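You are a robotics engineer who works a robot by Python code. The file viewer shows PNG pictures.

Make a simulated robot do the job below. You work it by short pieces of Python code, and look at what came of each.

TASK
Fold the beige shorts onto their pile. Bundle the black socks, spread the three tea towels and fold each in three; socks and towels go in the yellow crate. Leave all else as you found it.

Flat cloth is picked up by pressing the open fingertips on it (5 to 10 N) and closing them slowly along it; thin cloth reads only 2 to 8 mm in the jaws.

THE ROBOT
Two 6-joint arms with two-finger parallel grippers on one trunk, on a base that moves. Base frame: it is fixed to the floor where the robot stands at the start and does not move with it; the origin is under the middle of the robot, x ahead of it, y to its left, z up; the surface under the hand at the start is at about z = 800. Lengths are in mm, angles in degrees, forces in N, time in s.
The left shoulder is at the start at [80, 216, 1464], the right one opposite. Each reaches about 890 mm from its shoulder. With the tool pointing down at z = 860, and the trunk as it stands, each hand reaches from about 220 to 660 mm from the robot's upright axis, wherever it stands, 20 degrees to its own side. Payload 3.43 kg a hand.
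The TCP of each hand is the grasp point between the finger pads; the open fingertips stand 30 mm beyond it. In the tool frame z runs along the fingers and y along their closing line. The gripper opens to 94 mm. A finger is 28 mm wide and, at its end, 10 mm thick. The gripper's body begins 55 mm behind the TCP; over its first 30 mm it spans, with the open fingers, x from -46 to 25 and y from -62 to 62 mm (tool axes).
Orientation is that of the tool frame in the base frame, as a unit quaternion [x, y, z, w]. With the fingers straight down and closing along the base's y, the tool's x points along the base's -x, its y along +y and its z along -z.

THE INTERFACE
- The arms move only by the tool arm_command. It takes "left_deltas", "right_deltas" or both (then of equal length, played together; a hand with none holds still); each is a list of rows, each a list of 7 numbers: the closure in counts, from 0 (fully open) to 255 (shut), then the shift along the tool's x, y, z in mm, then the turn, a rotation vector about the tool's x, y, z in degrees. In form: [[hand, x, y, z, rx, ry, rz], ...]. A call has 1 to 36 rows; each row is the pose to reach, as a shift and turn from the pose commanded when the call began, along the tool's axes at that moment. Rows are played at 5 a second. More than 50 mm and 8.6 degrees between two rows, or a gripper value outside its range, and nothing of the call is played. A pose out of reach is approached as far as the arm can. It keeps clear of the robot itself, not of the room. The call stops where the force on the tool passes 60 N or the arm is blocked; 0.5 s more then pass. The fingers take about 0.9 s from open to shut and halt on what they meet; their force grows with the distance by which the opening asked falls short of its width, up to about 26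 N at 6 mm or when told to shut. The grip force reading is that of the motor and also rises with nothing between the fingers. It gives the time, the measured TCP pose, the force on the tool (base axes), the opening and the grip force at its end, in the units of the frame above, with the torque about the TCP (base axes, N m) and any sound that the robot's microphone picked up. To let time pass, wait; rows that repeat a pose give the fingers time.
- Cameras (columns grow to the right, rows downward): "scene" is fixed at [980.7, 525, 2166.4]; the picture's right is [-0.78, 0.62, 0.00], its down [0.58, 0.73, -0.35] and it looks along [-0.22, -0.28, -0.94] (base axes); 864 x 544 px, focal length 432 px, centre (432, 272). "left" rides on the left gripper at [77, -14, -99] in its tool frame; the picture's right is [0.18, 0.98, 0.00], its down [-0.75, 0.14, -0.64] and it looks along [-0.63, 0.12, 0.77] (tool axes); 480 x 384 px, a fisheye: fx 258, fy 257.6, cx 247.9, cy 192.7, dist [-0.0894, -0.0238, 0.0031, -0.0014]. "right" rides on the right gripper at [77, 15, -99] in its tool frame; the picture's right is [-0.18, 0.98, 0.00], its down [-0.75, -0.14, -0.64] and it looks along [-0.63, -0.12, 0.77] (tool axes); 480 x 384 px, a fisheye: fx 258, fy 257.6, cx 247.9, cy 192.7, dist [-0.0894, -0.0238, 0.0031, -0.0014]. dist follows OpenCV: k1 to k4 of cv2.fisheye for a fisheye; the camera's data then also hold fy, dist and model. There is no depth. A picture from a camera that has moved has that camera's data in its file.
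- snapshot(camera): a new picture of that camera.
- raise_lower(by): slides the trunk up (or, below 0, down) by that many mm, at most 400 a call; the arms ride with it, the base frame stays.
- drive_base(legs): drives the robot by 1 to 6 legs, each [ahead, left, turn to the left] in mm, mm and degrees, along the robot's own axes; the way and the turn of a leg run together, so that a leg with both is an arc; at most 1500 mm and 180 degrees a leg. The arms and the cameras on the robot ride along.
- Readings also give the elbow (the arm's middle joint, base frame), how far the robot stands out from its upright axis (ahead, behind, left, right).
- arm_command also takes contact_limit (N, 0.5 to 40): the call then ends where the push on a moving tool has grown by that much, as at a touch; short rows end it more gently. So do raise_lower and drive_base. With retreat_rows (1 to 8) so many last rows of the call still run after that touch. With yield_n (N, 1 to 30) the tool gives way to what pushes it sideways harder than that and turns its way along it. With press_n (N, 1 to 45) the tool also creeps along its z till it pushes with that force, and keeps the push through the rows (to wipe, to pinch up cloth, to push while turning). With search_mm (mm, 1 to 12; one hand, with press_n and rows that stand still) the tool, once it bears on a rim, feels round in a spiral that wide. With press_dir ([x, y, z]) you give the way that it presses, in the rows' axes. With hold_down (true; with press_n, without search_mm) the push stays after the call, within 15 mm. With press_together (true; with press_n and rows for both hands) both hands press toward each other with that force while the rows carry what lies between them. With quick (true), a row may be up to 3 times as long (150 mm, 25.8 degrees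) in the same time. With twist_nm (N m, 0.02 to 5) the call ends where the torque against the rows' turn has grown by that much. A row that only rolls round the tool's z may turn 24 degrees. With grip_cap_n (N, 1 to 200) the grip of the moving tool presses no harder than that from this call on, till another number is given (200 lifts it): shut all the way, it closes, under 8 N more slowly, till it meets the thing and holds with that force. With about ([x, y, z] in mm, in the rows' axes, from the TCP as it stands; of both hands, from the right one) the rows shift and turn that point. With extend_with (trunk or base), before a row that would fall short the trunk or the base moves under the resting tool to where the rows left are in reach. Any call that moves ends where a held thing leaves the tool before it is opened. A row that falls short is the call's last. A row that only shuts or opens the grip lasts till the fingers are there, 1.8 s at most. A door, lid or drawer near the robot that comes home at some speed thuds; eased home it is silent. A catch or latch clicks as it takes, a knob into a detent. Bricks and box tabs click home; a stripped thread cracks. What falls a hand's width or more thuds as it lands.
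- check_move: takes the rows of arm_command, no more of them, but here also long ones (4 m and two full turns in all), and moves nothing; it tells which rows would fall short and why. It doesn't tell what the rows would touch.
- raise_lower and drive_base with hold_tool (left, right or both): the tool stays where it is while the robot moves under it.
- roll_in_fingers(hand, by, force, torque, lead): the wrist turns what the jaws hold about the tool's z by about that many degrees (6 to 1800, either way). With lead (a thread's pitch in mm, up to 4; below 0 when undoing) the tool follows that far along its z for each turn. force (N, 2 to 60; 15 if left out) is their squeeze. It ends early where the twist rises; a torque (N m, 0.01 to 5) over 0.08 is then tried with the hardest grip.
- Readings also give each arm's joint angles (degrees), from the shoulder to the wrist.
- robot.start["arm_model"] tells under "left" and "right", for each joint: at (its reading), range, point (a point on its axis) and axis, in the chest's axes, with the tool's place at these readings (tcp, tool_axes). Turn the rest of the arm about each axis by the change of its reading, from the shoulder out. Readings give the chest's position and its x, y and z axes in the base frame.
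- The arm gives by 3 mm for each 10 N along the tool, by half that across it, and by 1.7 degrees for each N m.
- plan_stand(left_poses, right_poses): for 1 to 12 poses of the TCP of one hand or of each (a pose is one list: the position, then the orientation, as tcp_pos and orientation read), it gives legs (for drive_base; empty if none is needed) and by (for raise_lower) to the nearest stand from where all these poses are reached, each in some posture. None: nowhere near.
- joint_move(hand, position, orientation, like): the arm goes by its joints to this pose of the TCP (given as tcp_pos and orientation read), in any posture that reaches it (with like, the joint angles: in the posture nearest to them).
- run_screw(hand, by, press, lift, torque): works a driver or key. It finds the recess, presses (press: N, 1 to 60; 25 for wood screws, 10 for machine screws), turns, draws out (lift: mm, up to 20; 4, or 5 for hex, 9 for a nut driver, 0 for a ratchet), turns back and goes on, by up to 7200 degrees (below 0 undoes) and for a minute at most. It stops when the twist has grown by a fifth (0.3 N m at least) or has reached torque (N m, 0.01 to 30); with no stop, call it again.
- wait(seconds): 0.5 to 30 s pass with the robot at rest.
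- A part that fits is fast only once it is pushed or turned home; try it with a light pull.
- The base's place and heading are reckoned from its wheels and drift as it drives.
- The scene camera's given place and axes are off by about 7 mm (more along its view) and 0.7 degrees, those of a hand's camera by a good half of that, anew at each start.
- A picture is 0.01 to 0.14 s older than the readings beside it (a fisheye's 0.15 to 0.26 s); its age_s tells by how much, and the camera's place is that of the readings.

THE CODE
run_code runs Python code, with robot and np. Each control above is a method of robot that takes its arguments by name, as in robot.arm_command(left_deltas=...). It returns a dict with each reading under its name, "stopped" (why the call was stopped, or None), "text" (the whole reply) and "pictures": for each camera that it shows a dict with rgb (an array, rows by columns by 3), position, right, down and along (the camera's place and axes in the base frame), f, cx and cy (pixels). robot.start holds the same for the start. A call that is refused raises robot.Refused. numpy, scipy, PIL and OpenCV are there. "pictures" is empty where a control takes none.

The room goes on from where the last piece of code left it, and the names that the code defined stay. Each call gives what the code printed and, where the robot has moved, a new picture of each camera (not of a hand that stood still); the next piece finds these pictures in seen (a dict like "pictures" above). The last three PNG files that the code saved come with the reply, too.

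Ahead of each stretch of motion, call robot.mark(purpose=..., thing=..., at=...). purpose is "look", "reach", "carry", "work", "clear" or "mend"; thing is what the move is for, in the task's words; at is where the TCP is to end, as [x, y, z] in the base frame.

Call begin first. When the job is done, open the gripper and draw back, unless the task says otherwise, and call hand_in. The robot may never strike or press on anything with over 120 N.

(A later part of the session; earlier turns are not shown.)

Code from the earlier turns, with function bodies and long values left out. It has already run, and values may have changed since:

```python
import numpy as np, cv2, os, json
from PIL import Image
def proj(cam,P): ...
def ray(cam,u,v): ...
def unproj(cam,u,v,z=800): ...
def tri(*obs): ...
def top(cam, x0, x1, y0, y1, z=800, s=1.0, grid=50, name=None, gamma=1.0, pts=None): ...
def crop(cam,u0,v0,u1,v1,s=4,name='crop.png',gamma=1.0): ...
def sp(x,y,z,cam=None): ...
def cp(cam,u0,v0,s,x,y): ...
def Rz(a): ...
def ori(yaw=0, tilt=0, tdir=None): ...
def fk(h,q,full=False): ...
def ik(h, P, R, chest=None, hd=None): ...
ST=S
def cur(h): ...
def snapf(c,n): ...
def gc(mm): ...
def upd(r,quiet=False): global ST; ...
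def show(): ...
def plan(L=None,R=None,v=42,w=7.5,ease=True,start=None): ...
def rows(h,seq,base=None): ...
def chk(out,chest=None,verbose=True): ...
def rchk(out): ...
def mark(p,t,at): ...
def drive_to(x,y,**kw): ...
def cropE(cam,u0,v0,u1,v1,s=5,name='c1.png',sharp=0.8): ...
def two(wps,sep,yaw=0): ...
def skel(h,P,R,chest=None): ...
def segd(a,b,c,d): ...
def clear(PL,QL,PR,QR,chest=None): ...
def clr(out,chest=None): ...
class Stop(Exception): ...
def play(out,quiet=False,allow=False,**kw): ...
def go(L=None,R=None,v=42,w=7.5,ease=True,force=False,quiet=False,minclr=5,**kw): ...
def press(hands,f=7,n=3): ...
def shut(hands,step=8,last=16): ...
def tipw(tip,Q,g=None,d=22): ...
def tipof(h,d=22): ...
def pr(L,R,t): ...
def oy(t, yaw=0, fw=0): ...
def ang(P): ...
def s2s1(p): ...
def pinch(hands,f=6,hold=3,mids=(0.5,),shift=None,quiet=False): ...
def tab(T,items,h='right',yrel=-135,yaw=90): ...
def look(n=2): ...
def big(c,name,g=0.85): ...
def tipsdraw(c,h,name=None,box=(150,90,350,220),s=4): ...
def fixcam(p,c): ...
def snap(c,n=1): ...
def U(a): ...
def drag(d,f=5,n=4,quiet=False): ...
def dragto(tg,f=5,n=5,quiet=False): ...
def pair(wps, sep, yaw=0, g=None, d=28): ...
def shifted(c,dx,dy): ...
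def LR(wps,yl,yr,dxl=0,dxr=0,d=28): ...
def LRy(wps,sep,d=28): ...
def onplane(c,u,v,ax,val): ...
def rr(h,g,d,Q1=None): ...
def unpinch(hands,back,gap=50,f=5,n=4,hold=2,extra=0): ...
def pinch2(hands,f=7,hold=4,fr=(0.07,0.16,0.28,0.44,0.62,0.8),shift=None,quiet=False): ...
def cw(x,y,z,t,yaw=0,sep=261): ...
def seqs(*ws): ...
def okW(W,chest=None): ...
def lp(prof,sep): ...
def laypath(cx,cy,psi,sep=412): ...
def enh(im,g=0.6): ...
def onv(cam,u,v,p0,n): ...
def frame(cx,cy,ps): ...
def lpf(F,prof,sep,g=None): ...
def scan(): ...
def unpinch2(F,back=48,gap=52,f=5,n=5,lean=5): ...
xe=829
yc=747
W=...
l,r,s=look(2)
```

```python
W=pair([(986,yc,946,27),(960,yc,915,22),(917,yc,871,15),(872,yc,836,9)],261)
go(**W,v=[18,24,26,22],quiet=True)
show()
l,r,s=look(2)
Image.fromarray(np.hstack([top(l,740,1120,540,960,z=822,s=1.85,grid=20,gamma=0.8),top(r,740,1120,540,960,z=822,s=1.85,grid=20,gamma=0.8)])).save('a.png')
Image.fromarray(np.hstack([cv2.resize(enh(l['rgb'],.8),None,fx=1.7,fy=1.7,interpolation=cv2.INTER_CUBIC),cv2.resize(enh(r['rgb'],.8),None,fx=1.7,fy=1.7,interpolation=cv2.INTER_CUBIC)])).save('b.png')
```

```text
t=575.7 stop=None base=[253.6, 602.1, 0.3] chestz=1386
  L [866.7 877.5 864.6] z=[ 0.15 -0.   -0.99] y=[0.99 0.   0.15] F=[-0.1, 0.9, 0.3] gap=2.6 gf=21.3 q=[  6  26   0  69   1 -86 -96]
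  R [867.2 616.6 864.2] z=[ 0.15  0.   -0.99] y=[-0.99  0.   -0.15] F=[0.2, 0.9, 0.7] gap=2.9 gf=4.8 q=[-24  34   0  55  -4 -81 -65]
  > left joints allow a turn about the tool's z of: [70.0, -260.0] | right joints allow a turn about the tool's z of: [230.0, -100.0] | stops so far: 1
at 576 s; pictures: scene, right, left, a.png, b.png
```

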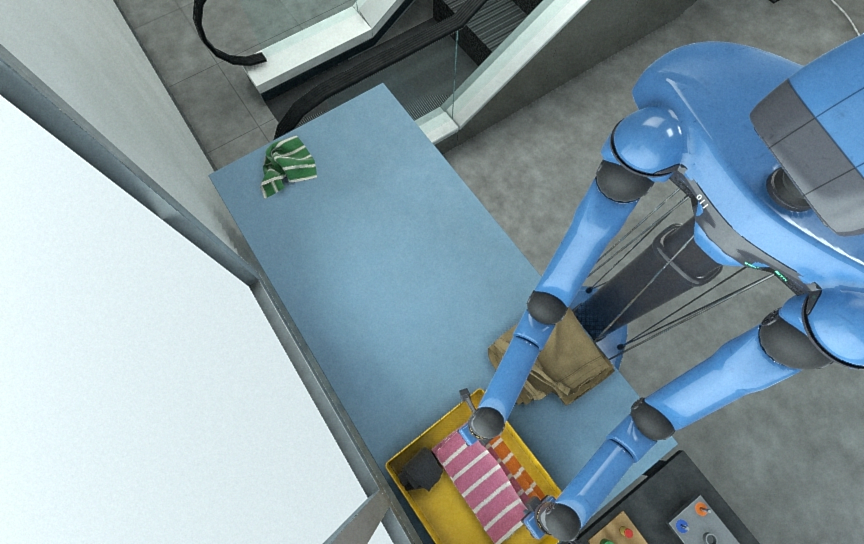

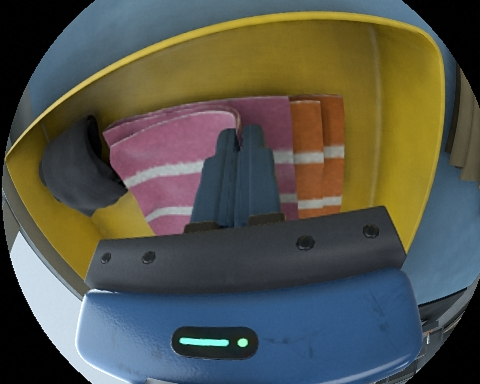

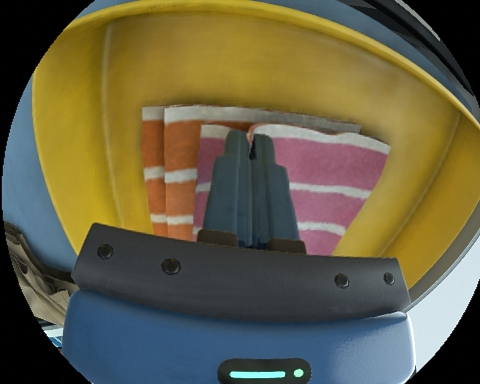

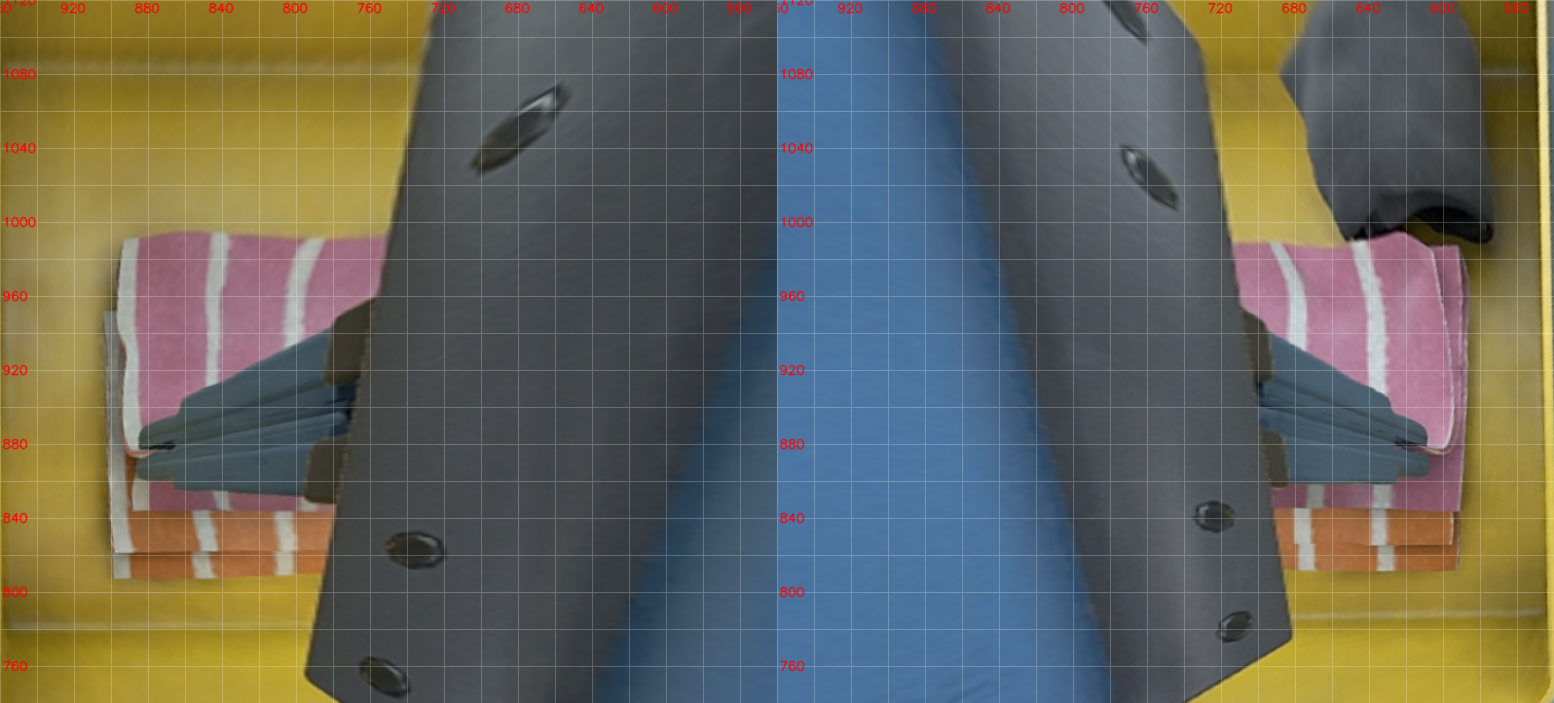

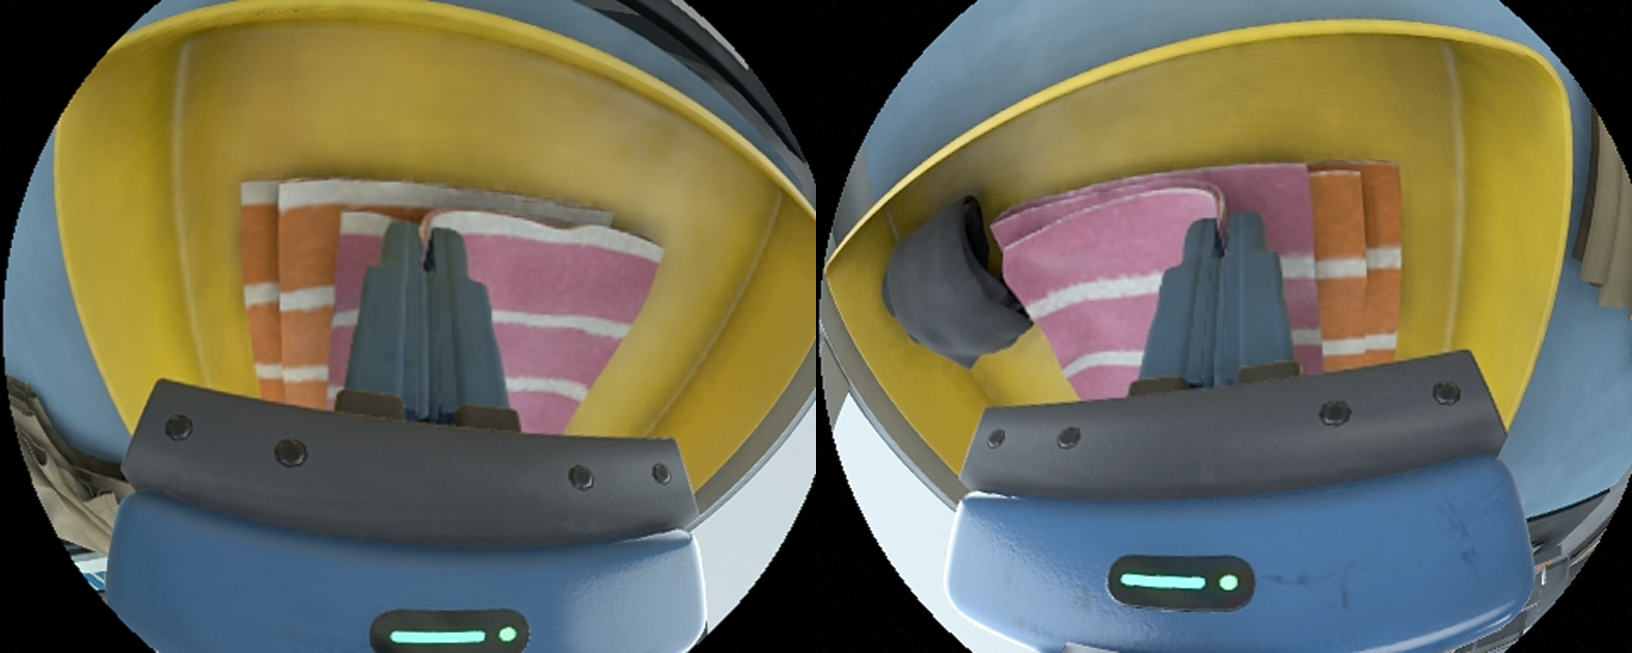

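```python
mark('clear','pink tea towel',[836,yc,1000])
W=pair([(869,yc,833,8,261,18),(859,yc,835,7,261,32),(851,yc,850,6,261,36),(849,yc,910,12,261,44),(848,yc,975,24,261,52)],261)
go(**W,v=[14,14,18,36,40],quiet=True)
show()
l,r,s=look(2)
Image.fromarray(np.hstack([top(l,740,1120,540,960,z=822,s=1.85,grid=20,gamma=0.8),top(r,740,1120,540,960,z=822,s=1.85,grid=20,gamma=0.8)])).save('a.png')
Image.fromarray(cv2.resize(s['rgb'][380:544,370:600],None,fx=5,fy=5,interpolation=cv2.INTER_CUBIC)).save('b.png')
```

```text
t=578.1 stop=None base=[253.6, 602.1, 0.3] chestz=1386
  L [ 836.6  877.5 1000.5] z=[ 0.41  0.   -0.91] y=[ 0.91 -0.01  0.41] F=[-1.7, 1.8, -1.7] gap=53.0 gf=0.0 q=[  7  17   0 105   3 -98 -97]
  R [836.3 617.2 999.8] z=[ 0.41 -0.   -0.91] y=[-0.91 -0.01 -0.41] F=[1.6, 0.3, -1.0] gap=50.4 gf=0.0 q=[-28  24   0  94 -12 -96 -65]
  > left joints allow a turn about the tool's z of: [70.0, -260.0] | right joints allow a turn about the tool's z of: [230.0, -100.0] | stops so far: 1
at 578 s; pictures: scene, right, left, a.png, b.png
```

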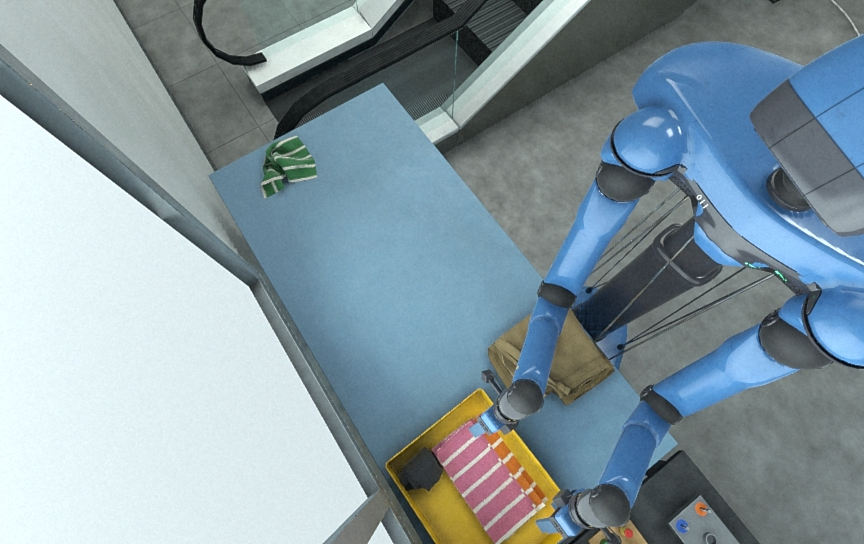

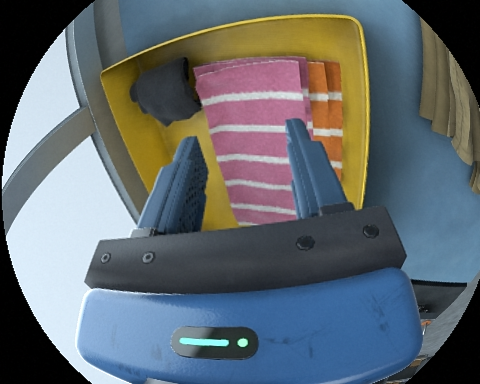

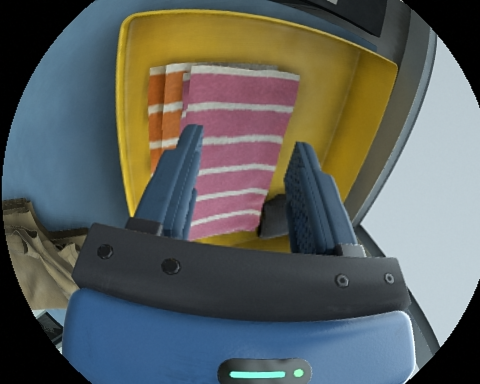

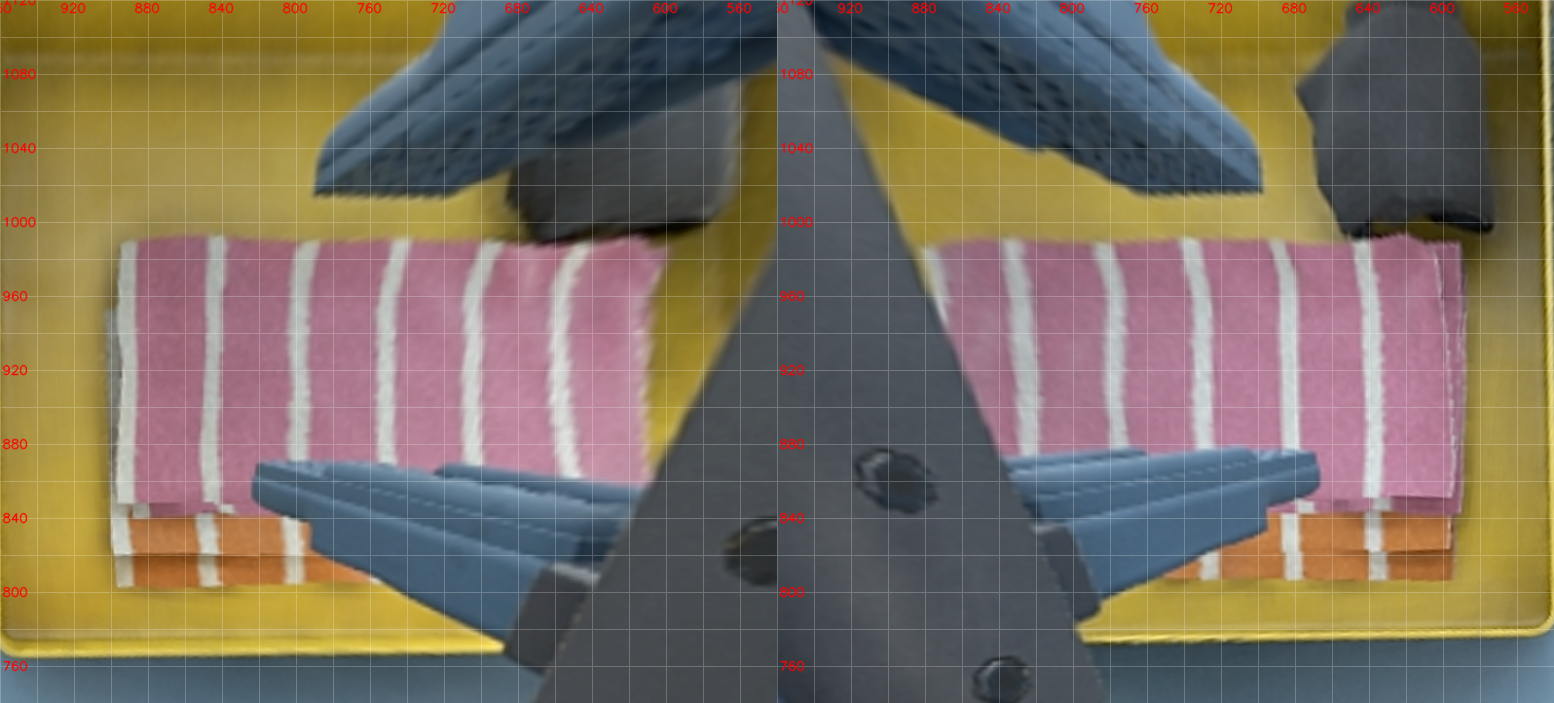

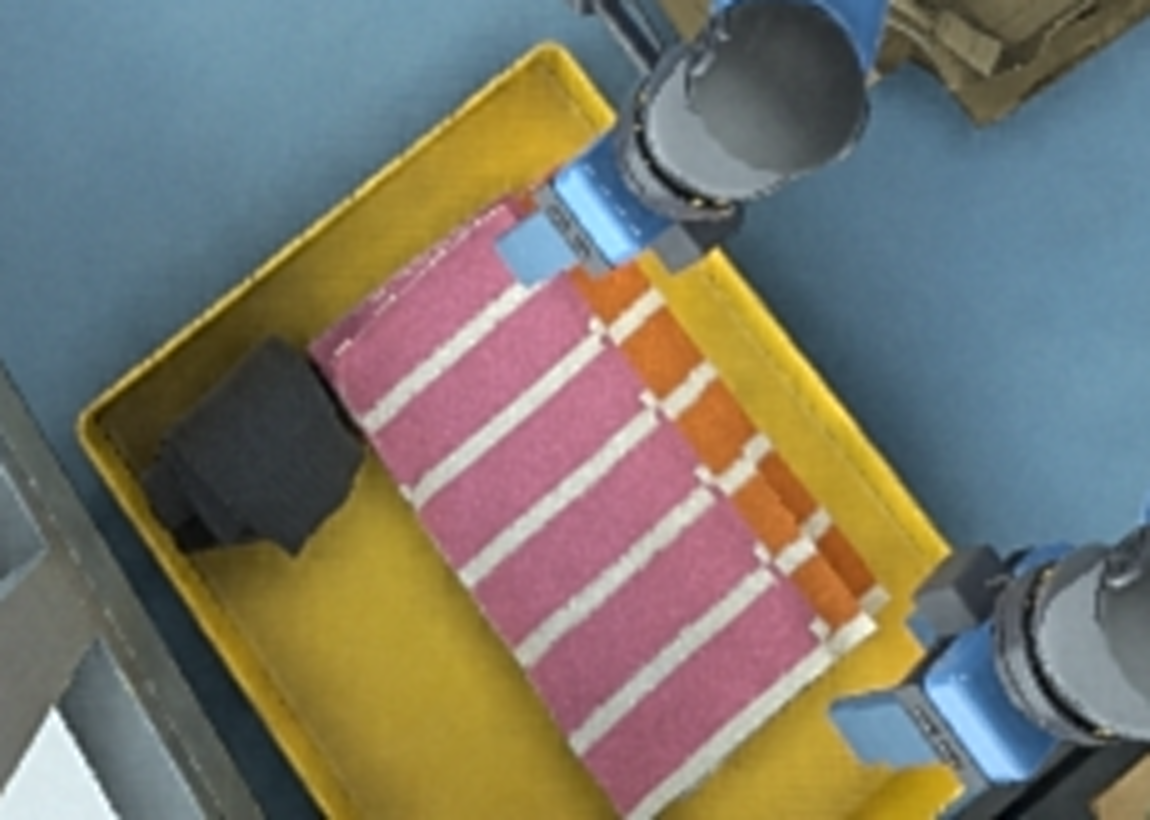

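```python
s8=snap('scene',12)
top(s8,680,1000,-700,-380,z=805,s=3.2,grid=20,name='a.png',gamma=0.7)
# offset between the scene frame and the hands' frame now
print(ST['stands out'])
top(s8,250,1200,-750,500,z=800,s=1.1,grid=50,name='b.png');
```

```text
[640.0, 350.0, 370.0, 340.0]
at 578 s; pictures: a.png, b.png
```

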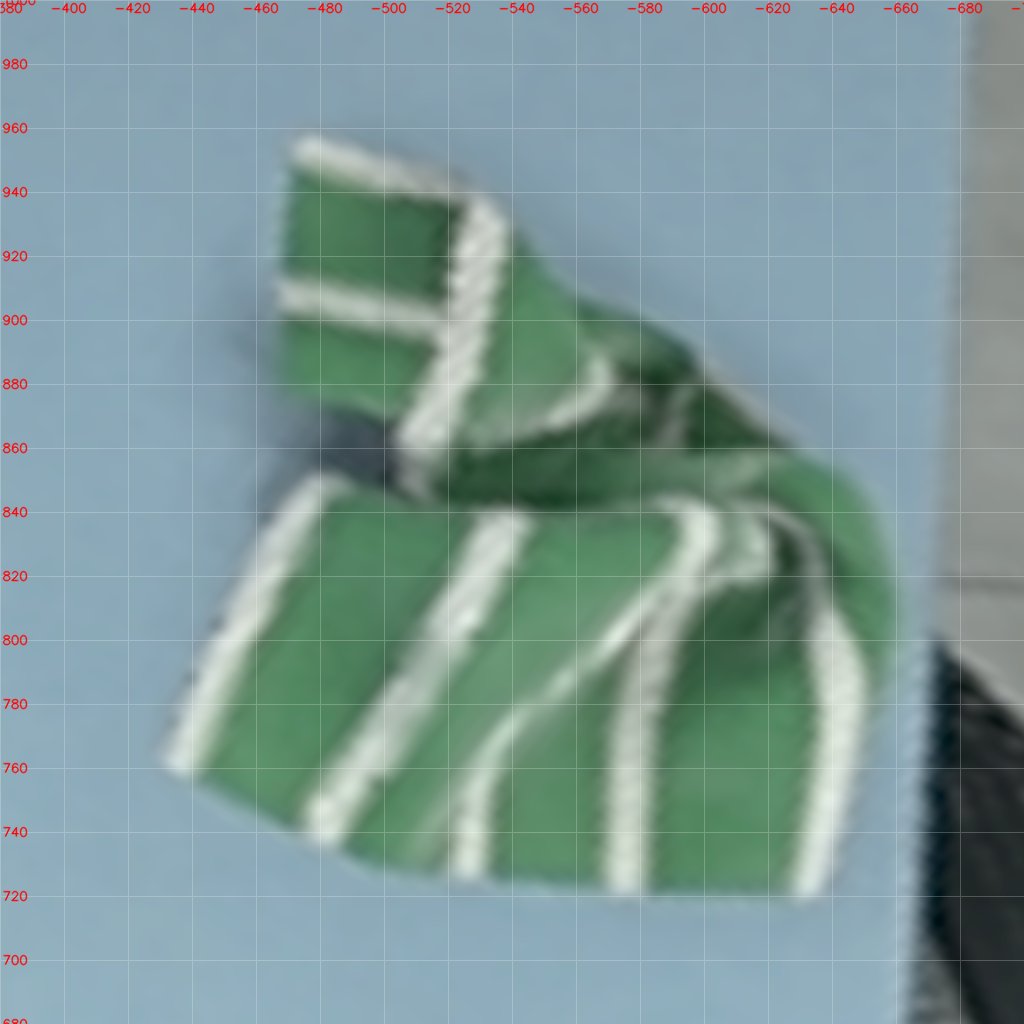

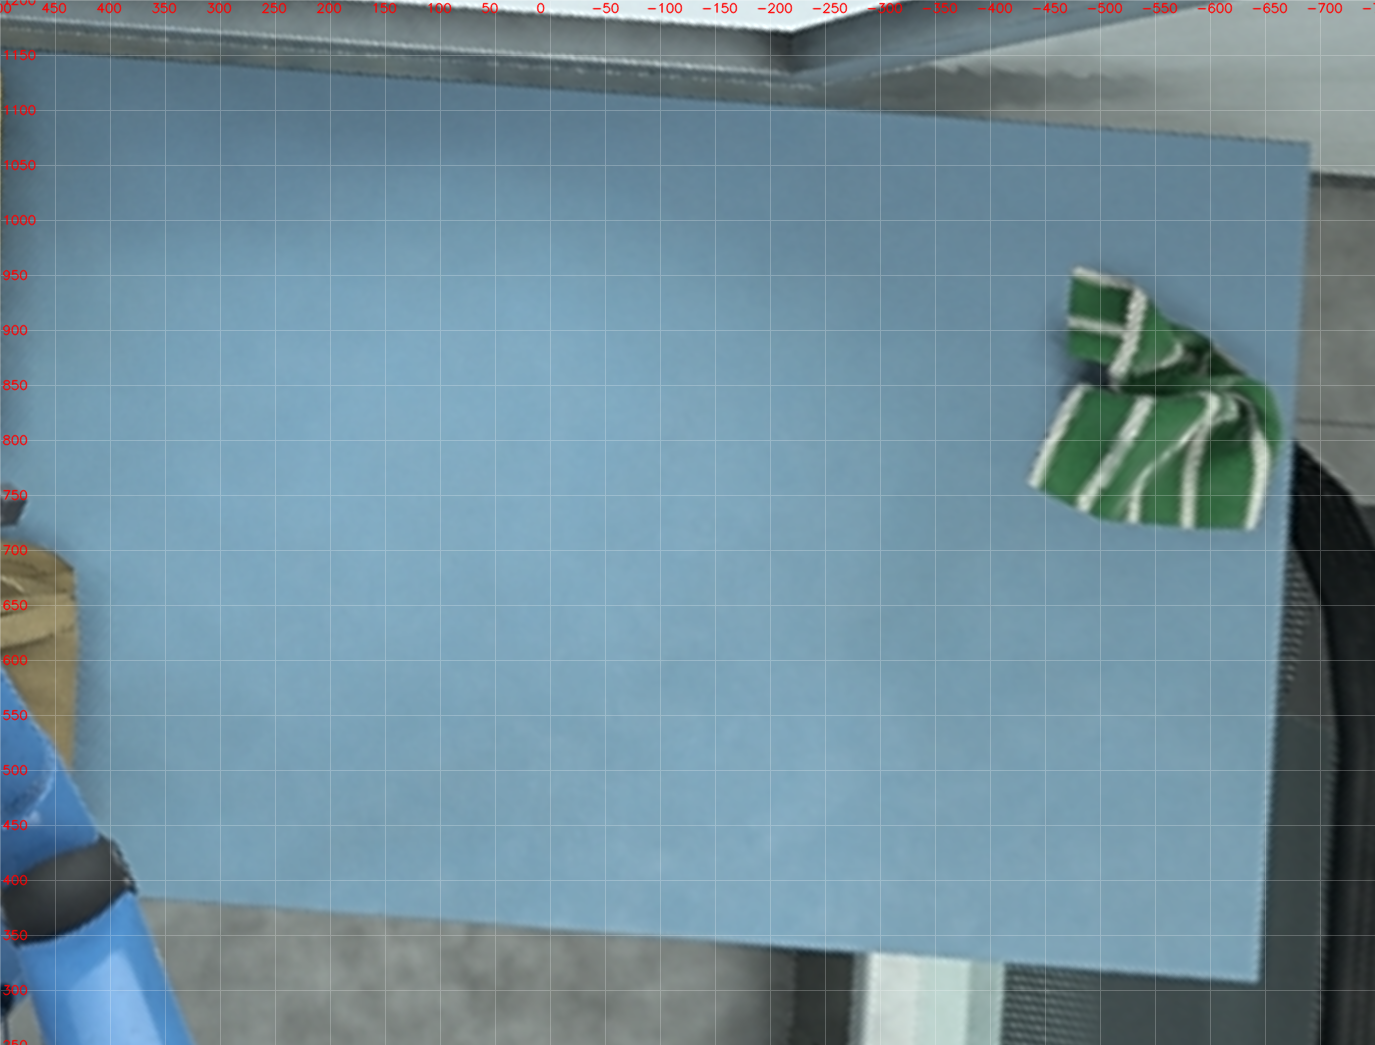

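```python
A=top(s8,700,1180,480,1020,z=885,s=1.45,grid=50,gamma=0.8)
B=top(l,700,1180,480,1020,z=885,s=1.45,grid=50,gamma=0.8)
Image.fromarray(np.hstack([A,B])).save('a.png')
Image.fromarray(np.hstack([top(r,700,1180,480,1020,z=885,s=1.45,grid=50,gamma=0.8),top(r,300,780,300,840,z=800,s=1.45,grid=50,gamma=0.8)])).save('b.png')
```

```text
at 578 s; pictures: a.png, b.png
```

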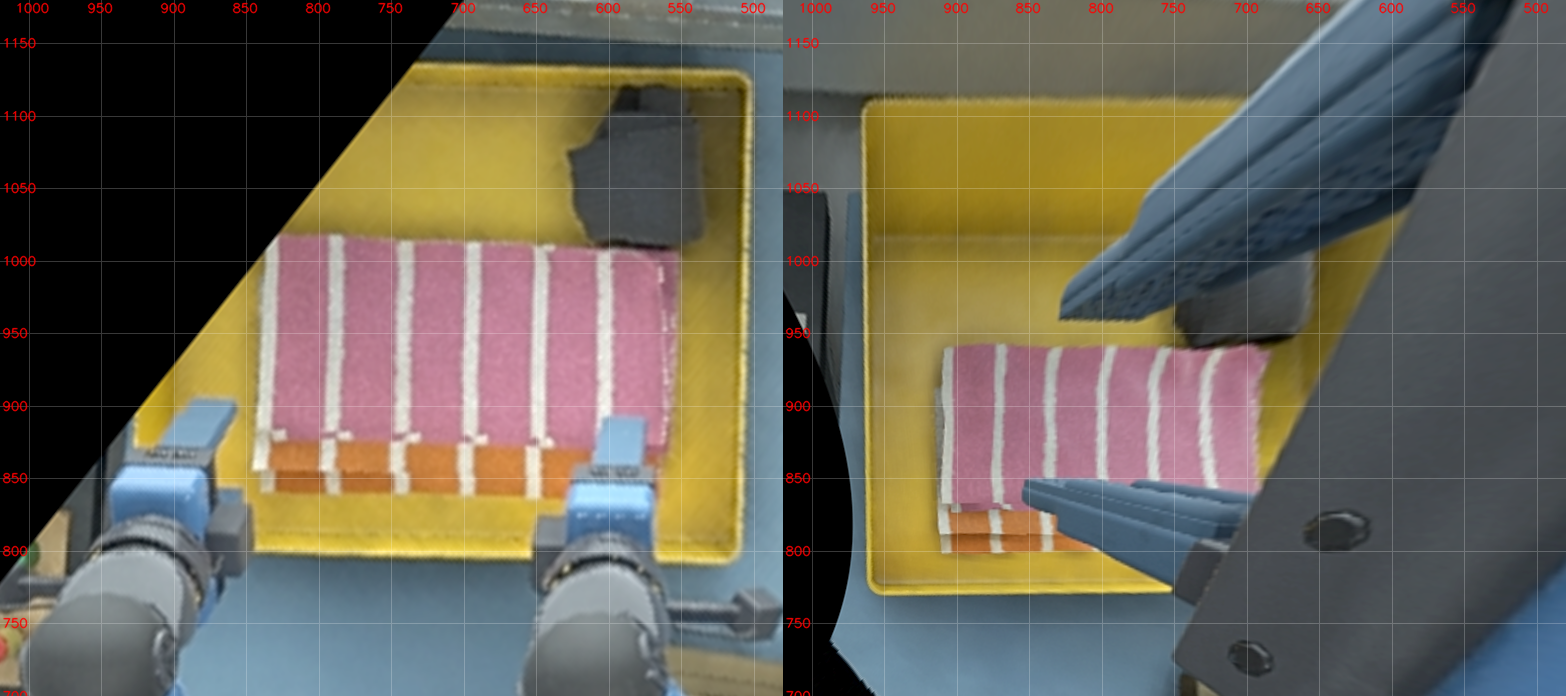

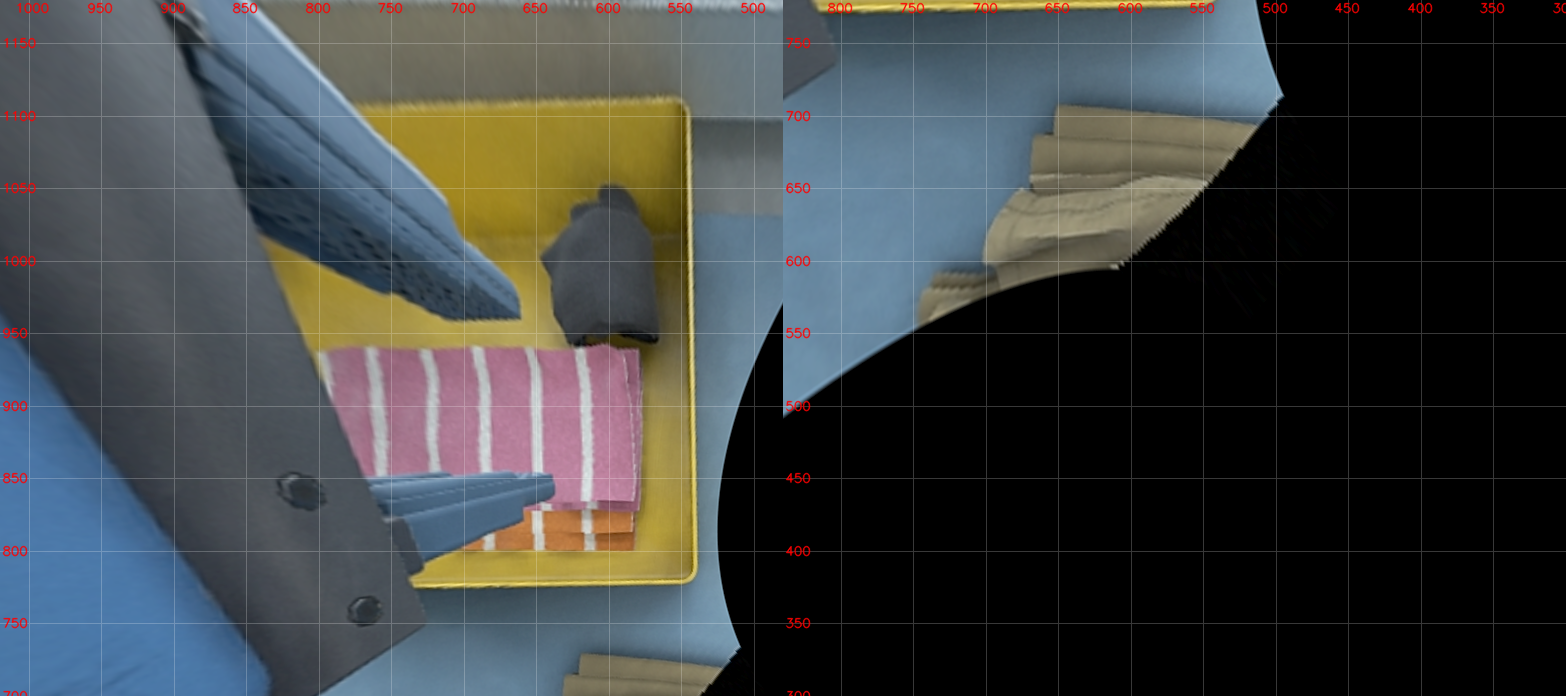

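```python
mark('reach','green tea towel',[783,-85,1000])
drive_to(200,-100)
l,r,s=look(2)
print([ (h,(cur(h)[0]+30*cur(h)[1][:,2]).round()) for h in ('left','right')])
Image.fromarray(np.hstack([cv2.resize(enh(l['rgb'],.8),None,fx=1.7,fy=1.7,interpolation=cv2.INTER_CUBIC),cv2.resize(enh(r['rgb'],.8),None,fx=1.7,fy=1.7,interpolation=cv2.INTER_CUBIC)])).save('b.png')
top(l,600,1200,-750,-150,z=803,s=1.5,grid=50,name='a.png');
```

```text
t=582.4 stop=None base=[189.6, -85.8, -0.6] chestz=1386
  L [ 781.   177.9 1000.1] z=[ 0.41 -0.01 -0.91] y=[ 0.91 -0.02  0.41] F=[1.2, 1.1, -0.8] gap=53.0 gf=0.0 q=[  7  17   0 105   3 -98 -97]
  R [ 776.2  -82.6 1000.4] z=[ 0.41 -0.01 -0.91] y=[-0.91  0.01 -0.41] F=[0.0, -0.5, 1.3] gap=50.4 gf=0.0 q=[-28  24   0  94 -12 -97 -65]
  > stops so far: 1
[('left', array([793., 178., 973.])), ('right', array([789., -83., 973.]))]
at 582 s; pictures: scene, right, left, b.png, a.png
```

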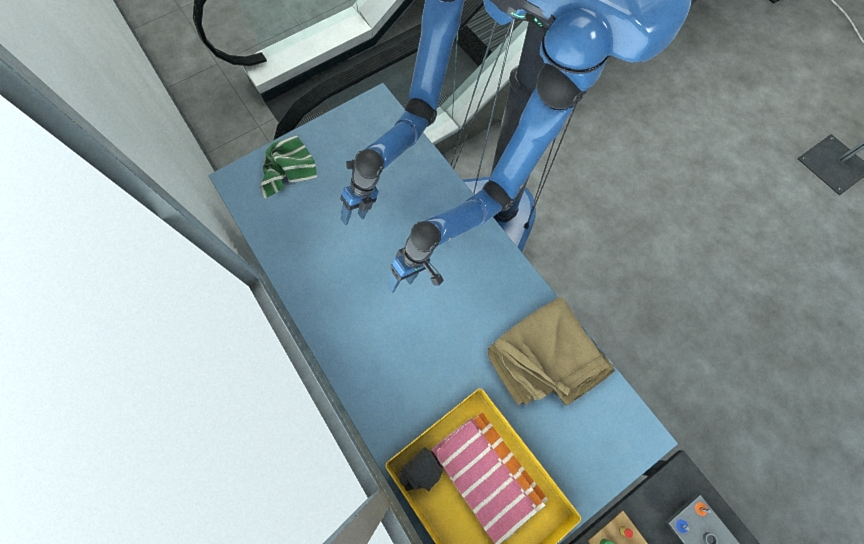

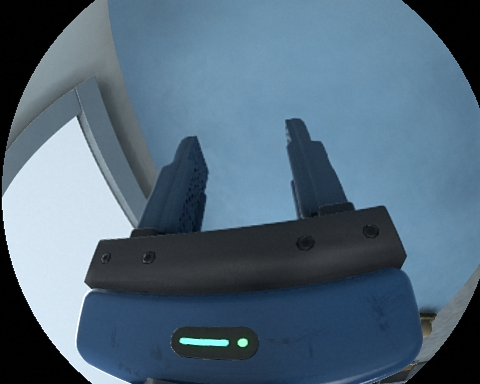

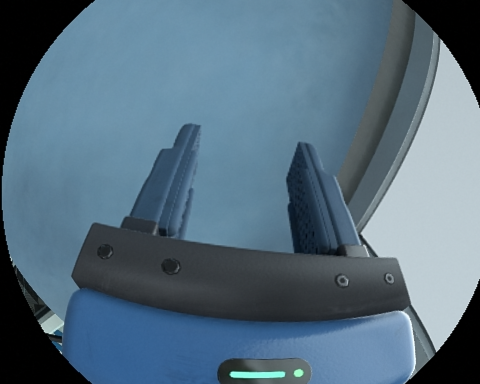

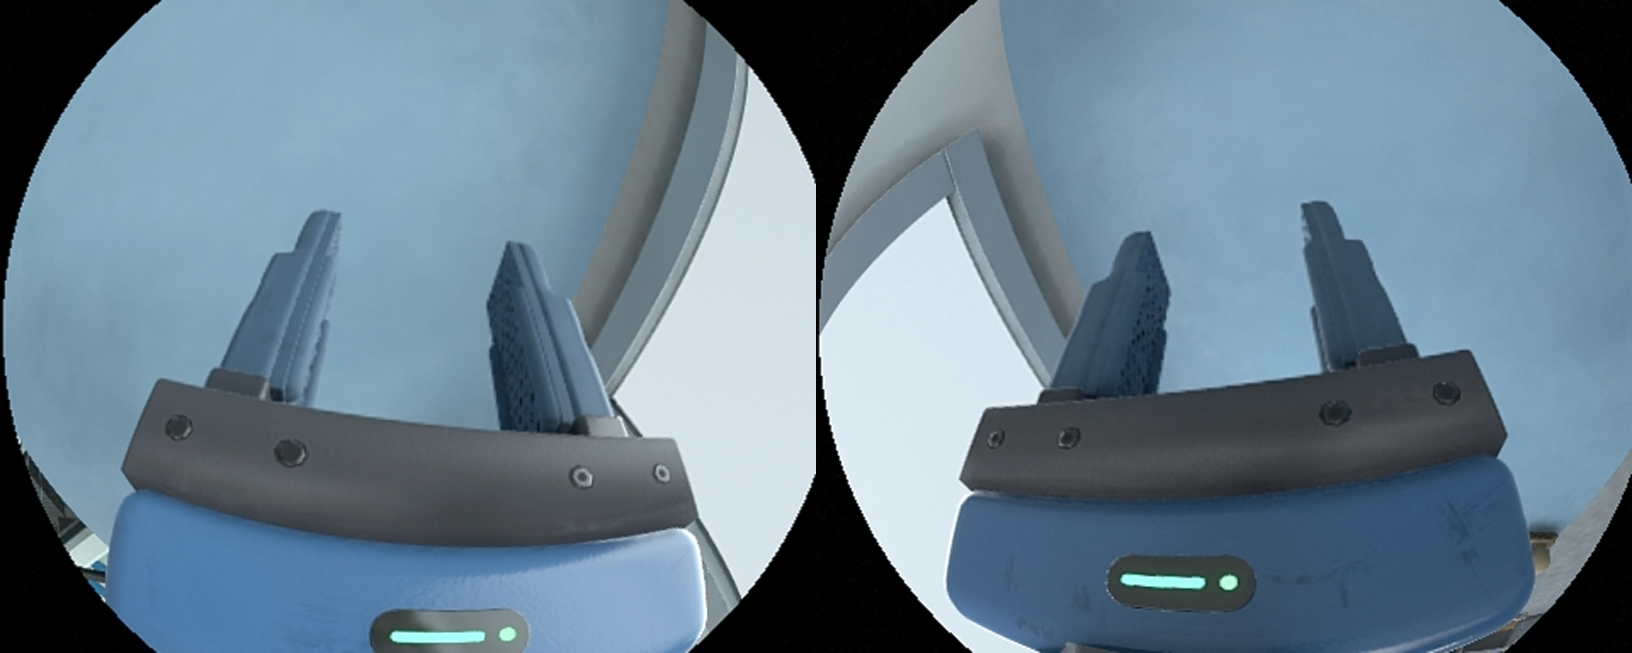

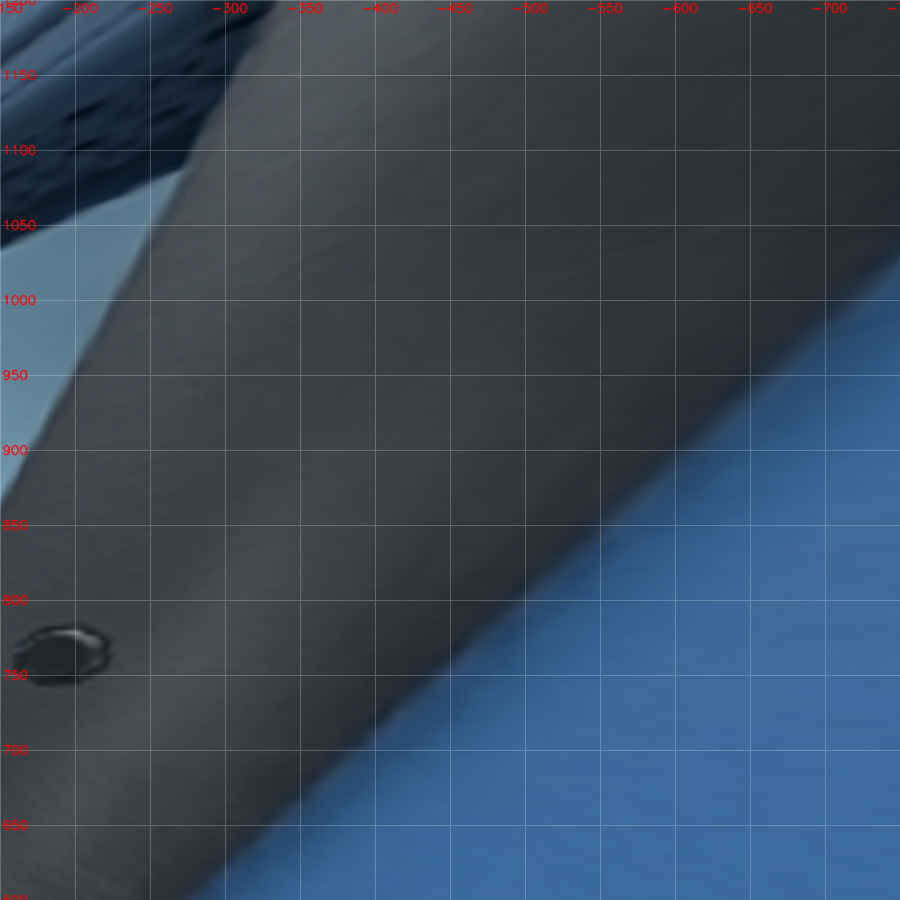

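```python
mark('reach','green tea towel',[790,-430,905])
go(R=[(np.array([785,-260,955.]),ori(78,11,0),54),(np.array([790,-430,905.]),ori(66),54)],v=45,quiet=True)
show()
l,r,s=look(2)
top(r,660,1020,-700,-340,z=803,s=2.8,grid=20,name='a.png',gamma=0.7)
Image.fromarray(cv2.resize(enh(r['rgb'],.7),None,fx=2.6,fy=2.6,interpolation=cv2.INTER_CUBIC)).save('b.png')
```

```text
t=585.0 stop=None base=[189.6, -86.3, -0.6] chestz=1386
  L [ 781.1  176.  1000.4] z=[ 0.41 -0.01 -0.91] y=[ 0.91 -0.02  0.41] F=[-0.1, 2.2, -1.1] gap=53.0 gf=0.0 q=[  7  17   0 105   3 -98 -97]
  R [ 789.1 -431.8  904.2] z=[-0.  0. -1.] y=[-0.91  0.41  0.  ] F=[0.8, -1.2, -2.0] gap=53.4 gf=0.0 q=[  13   31    0   68    0 -100  -80]
  > right joints allow a turn about the tool's z of: [250.0, -90.0] | stops so far: 1
at 585 s; pictures: scene, right, a.png, b.png
```

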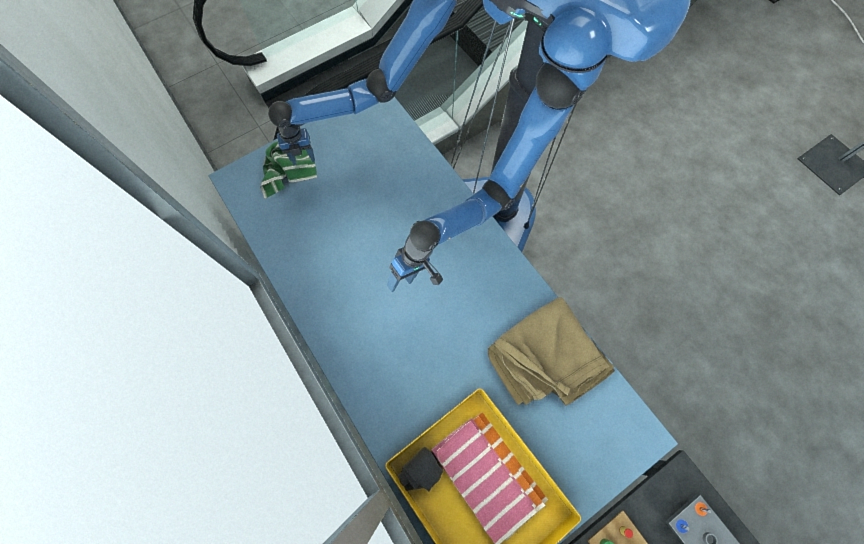

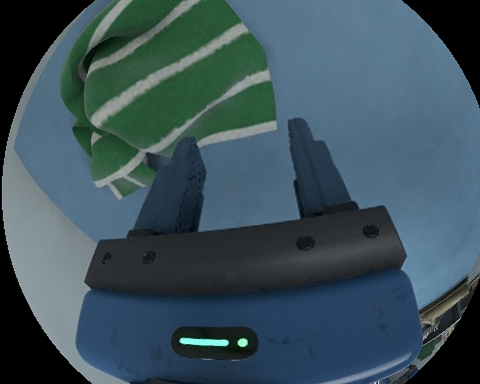

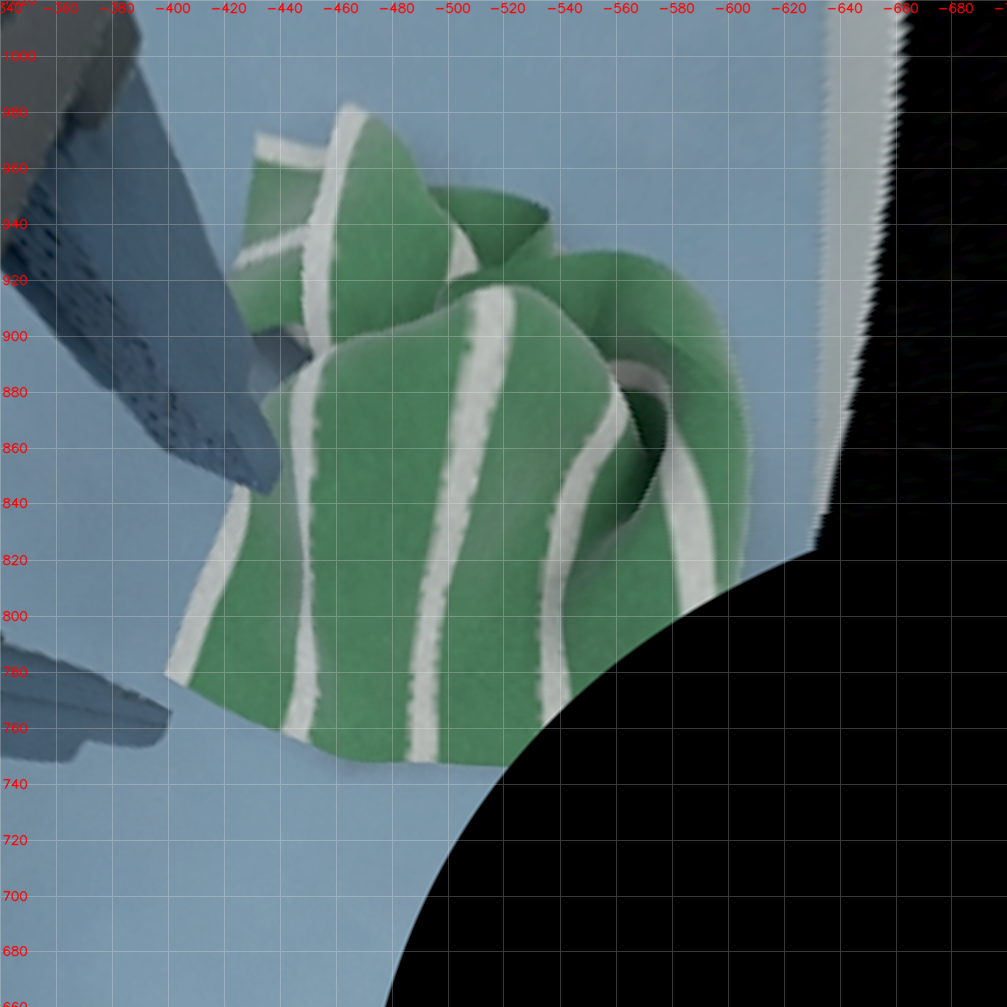

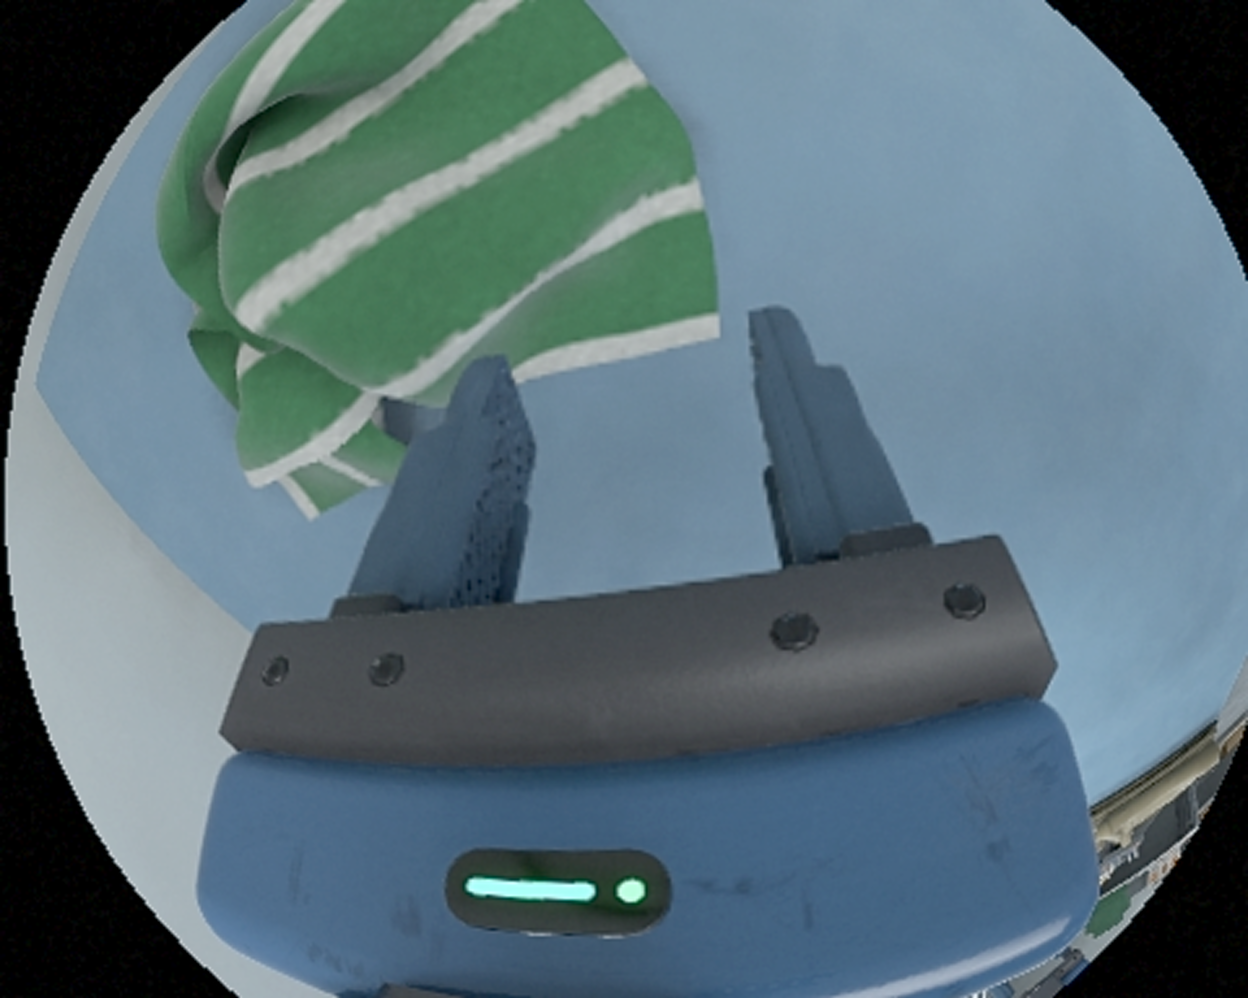

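```python
go(R=[(np.array([798,-424,860.]),ori(68),32),(np.array([799,-424,835.]),ori(68),30)],v=[34,20],quiet=True)
mark('work','spread green tea towel',[675,15,832])
press(['right'],f=6,n=3)
print(clear(*cur('left'),np.array([675,15,832.]),ori(80)), ik('right',np.array([675,15,832.]),ori(80)))
dragto({'right':((675,15),ori(80))},f=6,n=11)
l,r,s=look(3)
top(shifted(s,21,33),500,1050,-450,200,z=803,s=1.8,grid=50,name='a.png',gamma=0.75)
Image.fromarray(cv2.resize(enh(r['rgb'],.7),None,fx=2.2,fy=2.2,interpolation=cv2.INTER_CUBIC)).save('b.png')
```

```text
(73, 'body', 'fore') {'q1': -39, 'q2': 28, 'q4': 61, 'roll': 0, 'pitch': -88, 'spin': 42, 'D': 625, 'ok': True}
t=589.9 stop=None base=[191.0, -86.3, -0.5] chestz=1386
  L [ 780.7  176.5 1000.6] z=[ 0.41 -0.01 -0.91] y=[ 0.91 -0.02  0.41] F=[0.6, 0.8, -1.4] gap=53.0 gf=0.0 q=[  7  17   0 105   3 -98 -97]
  R [674.9  16.2 831.8] z=[ 0.   -0.01 -1.  ] y=[-0.98  0.18 -0.  ] F=[1.0, -1.7, 5.1] gap=28.4 gf=0.1 q=[-39  28   0  60   0 -88 -42]
  > right joints allow a turn about the tool's z of: [210.0, -130.0] | stops so far: 1
at 590 s; pictures: scene, right, a.png, b.png
```

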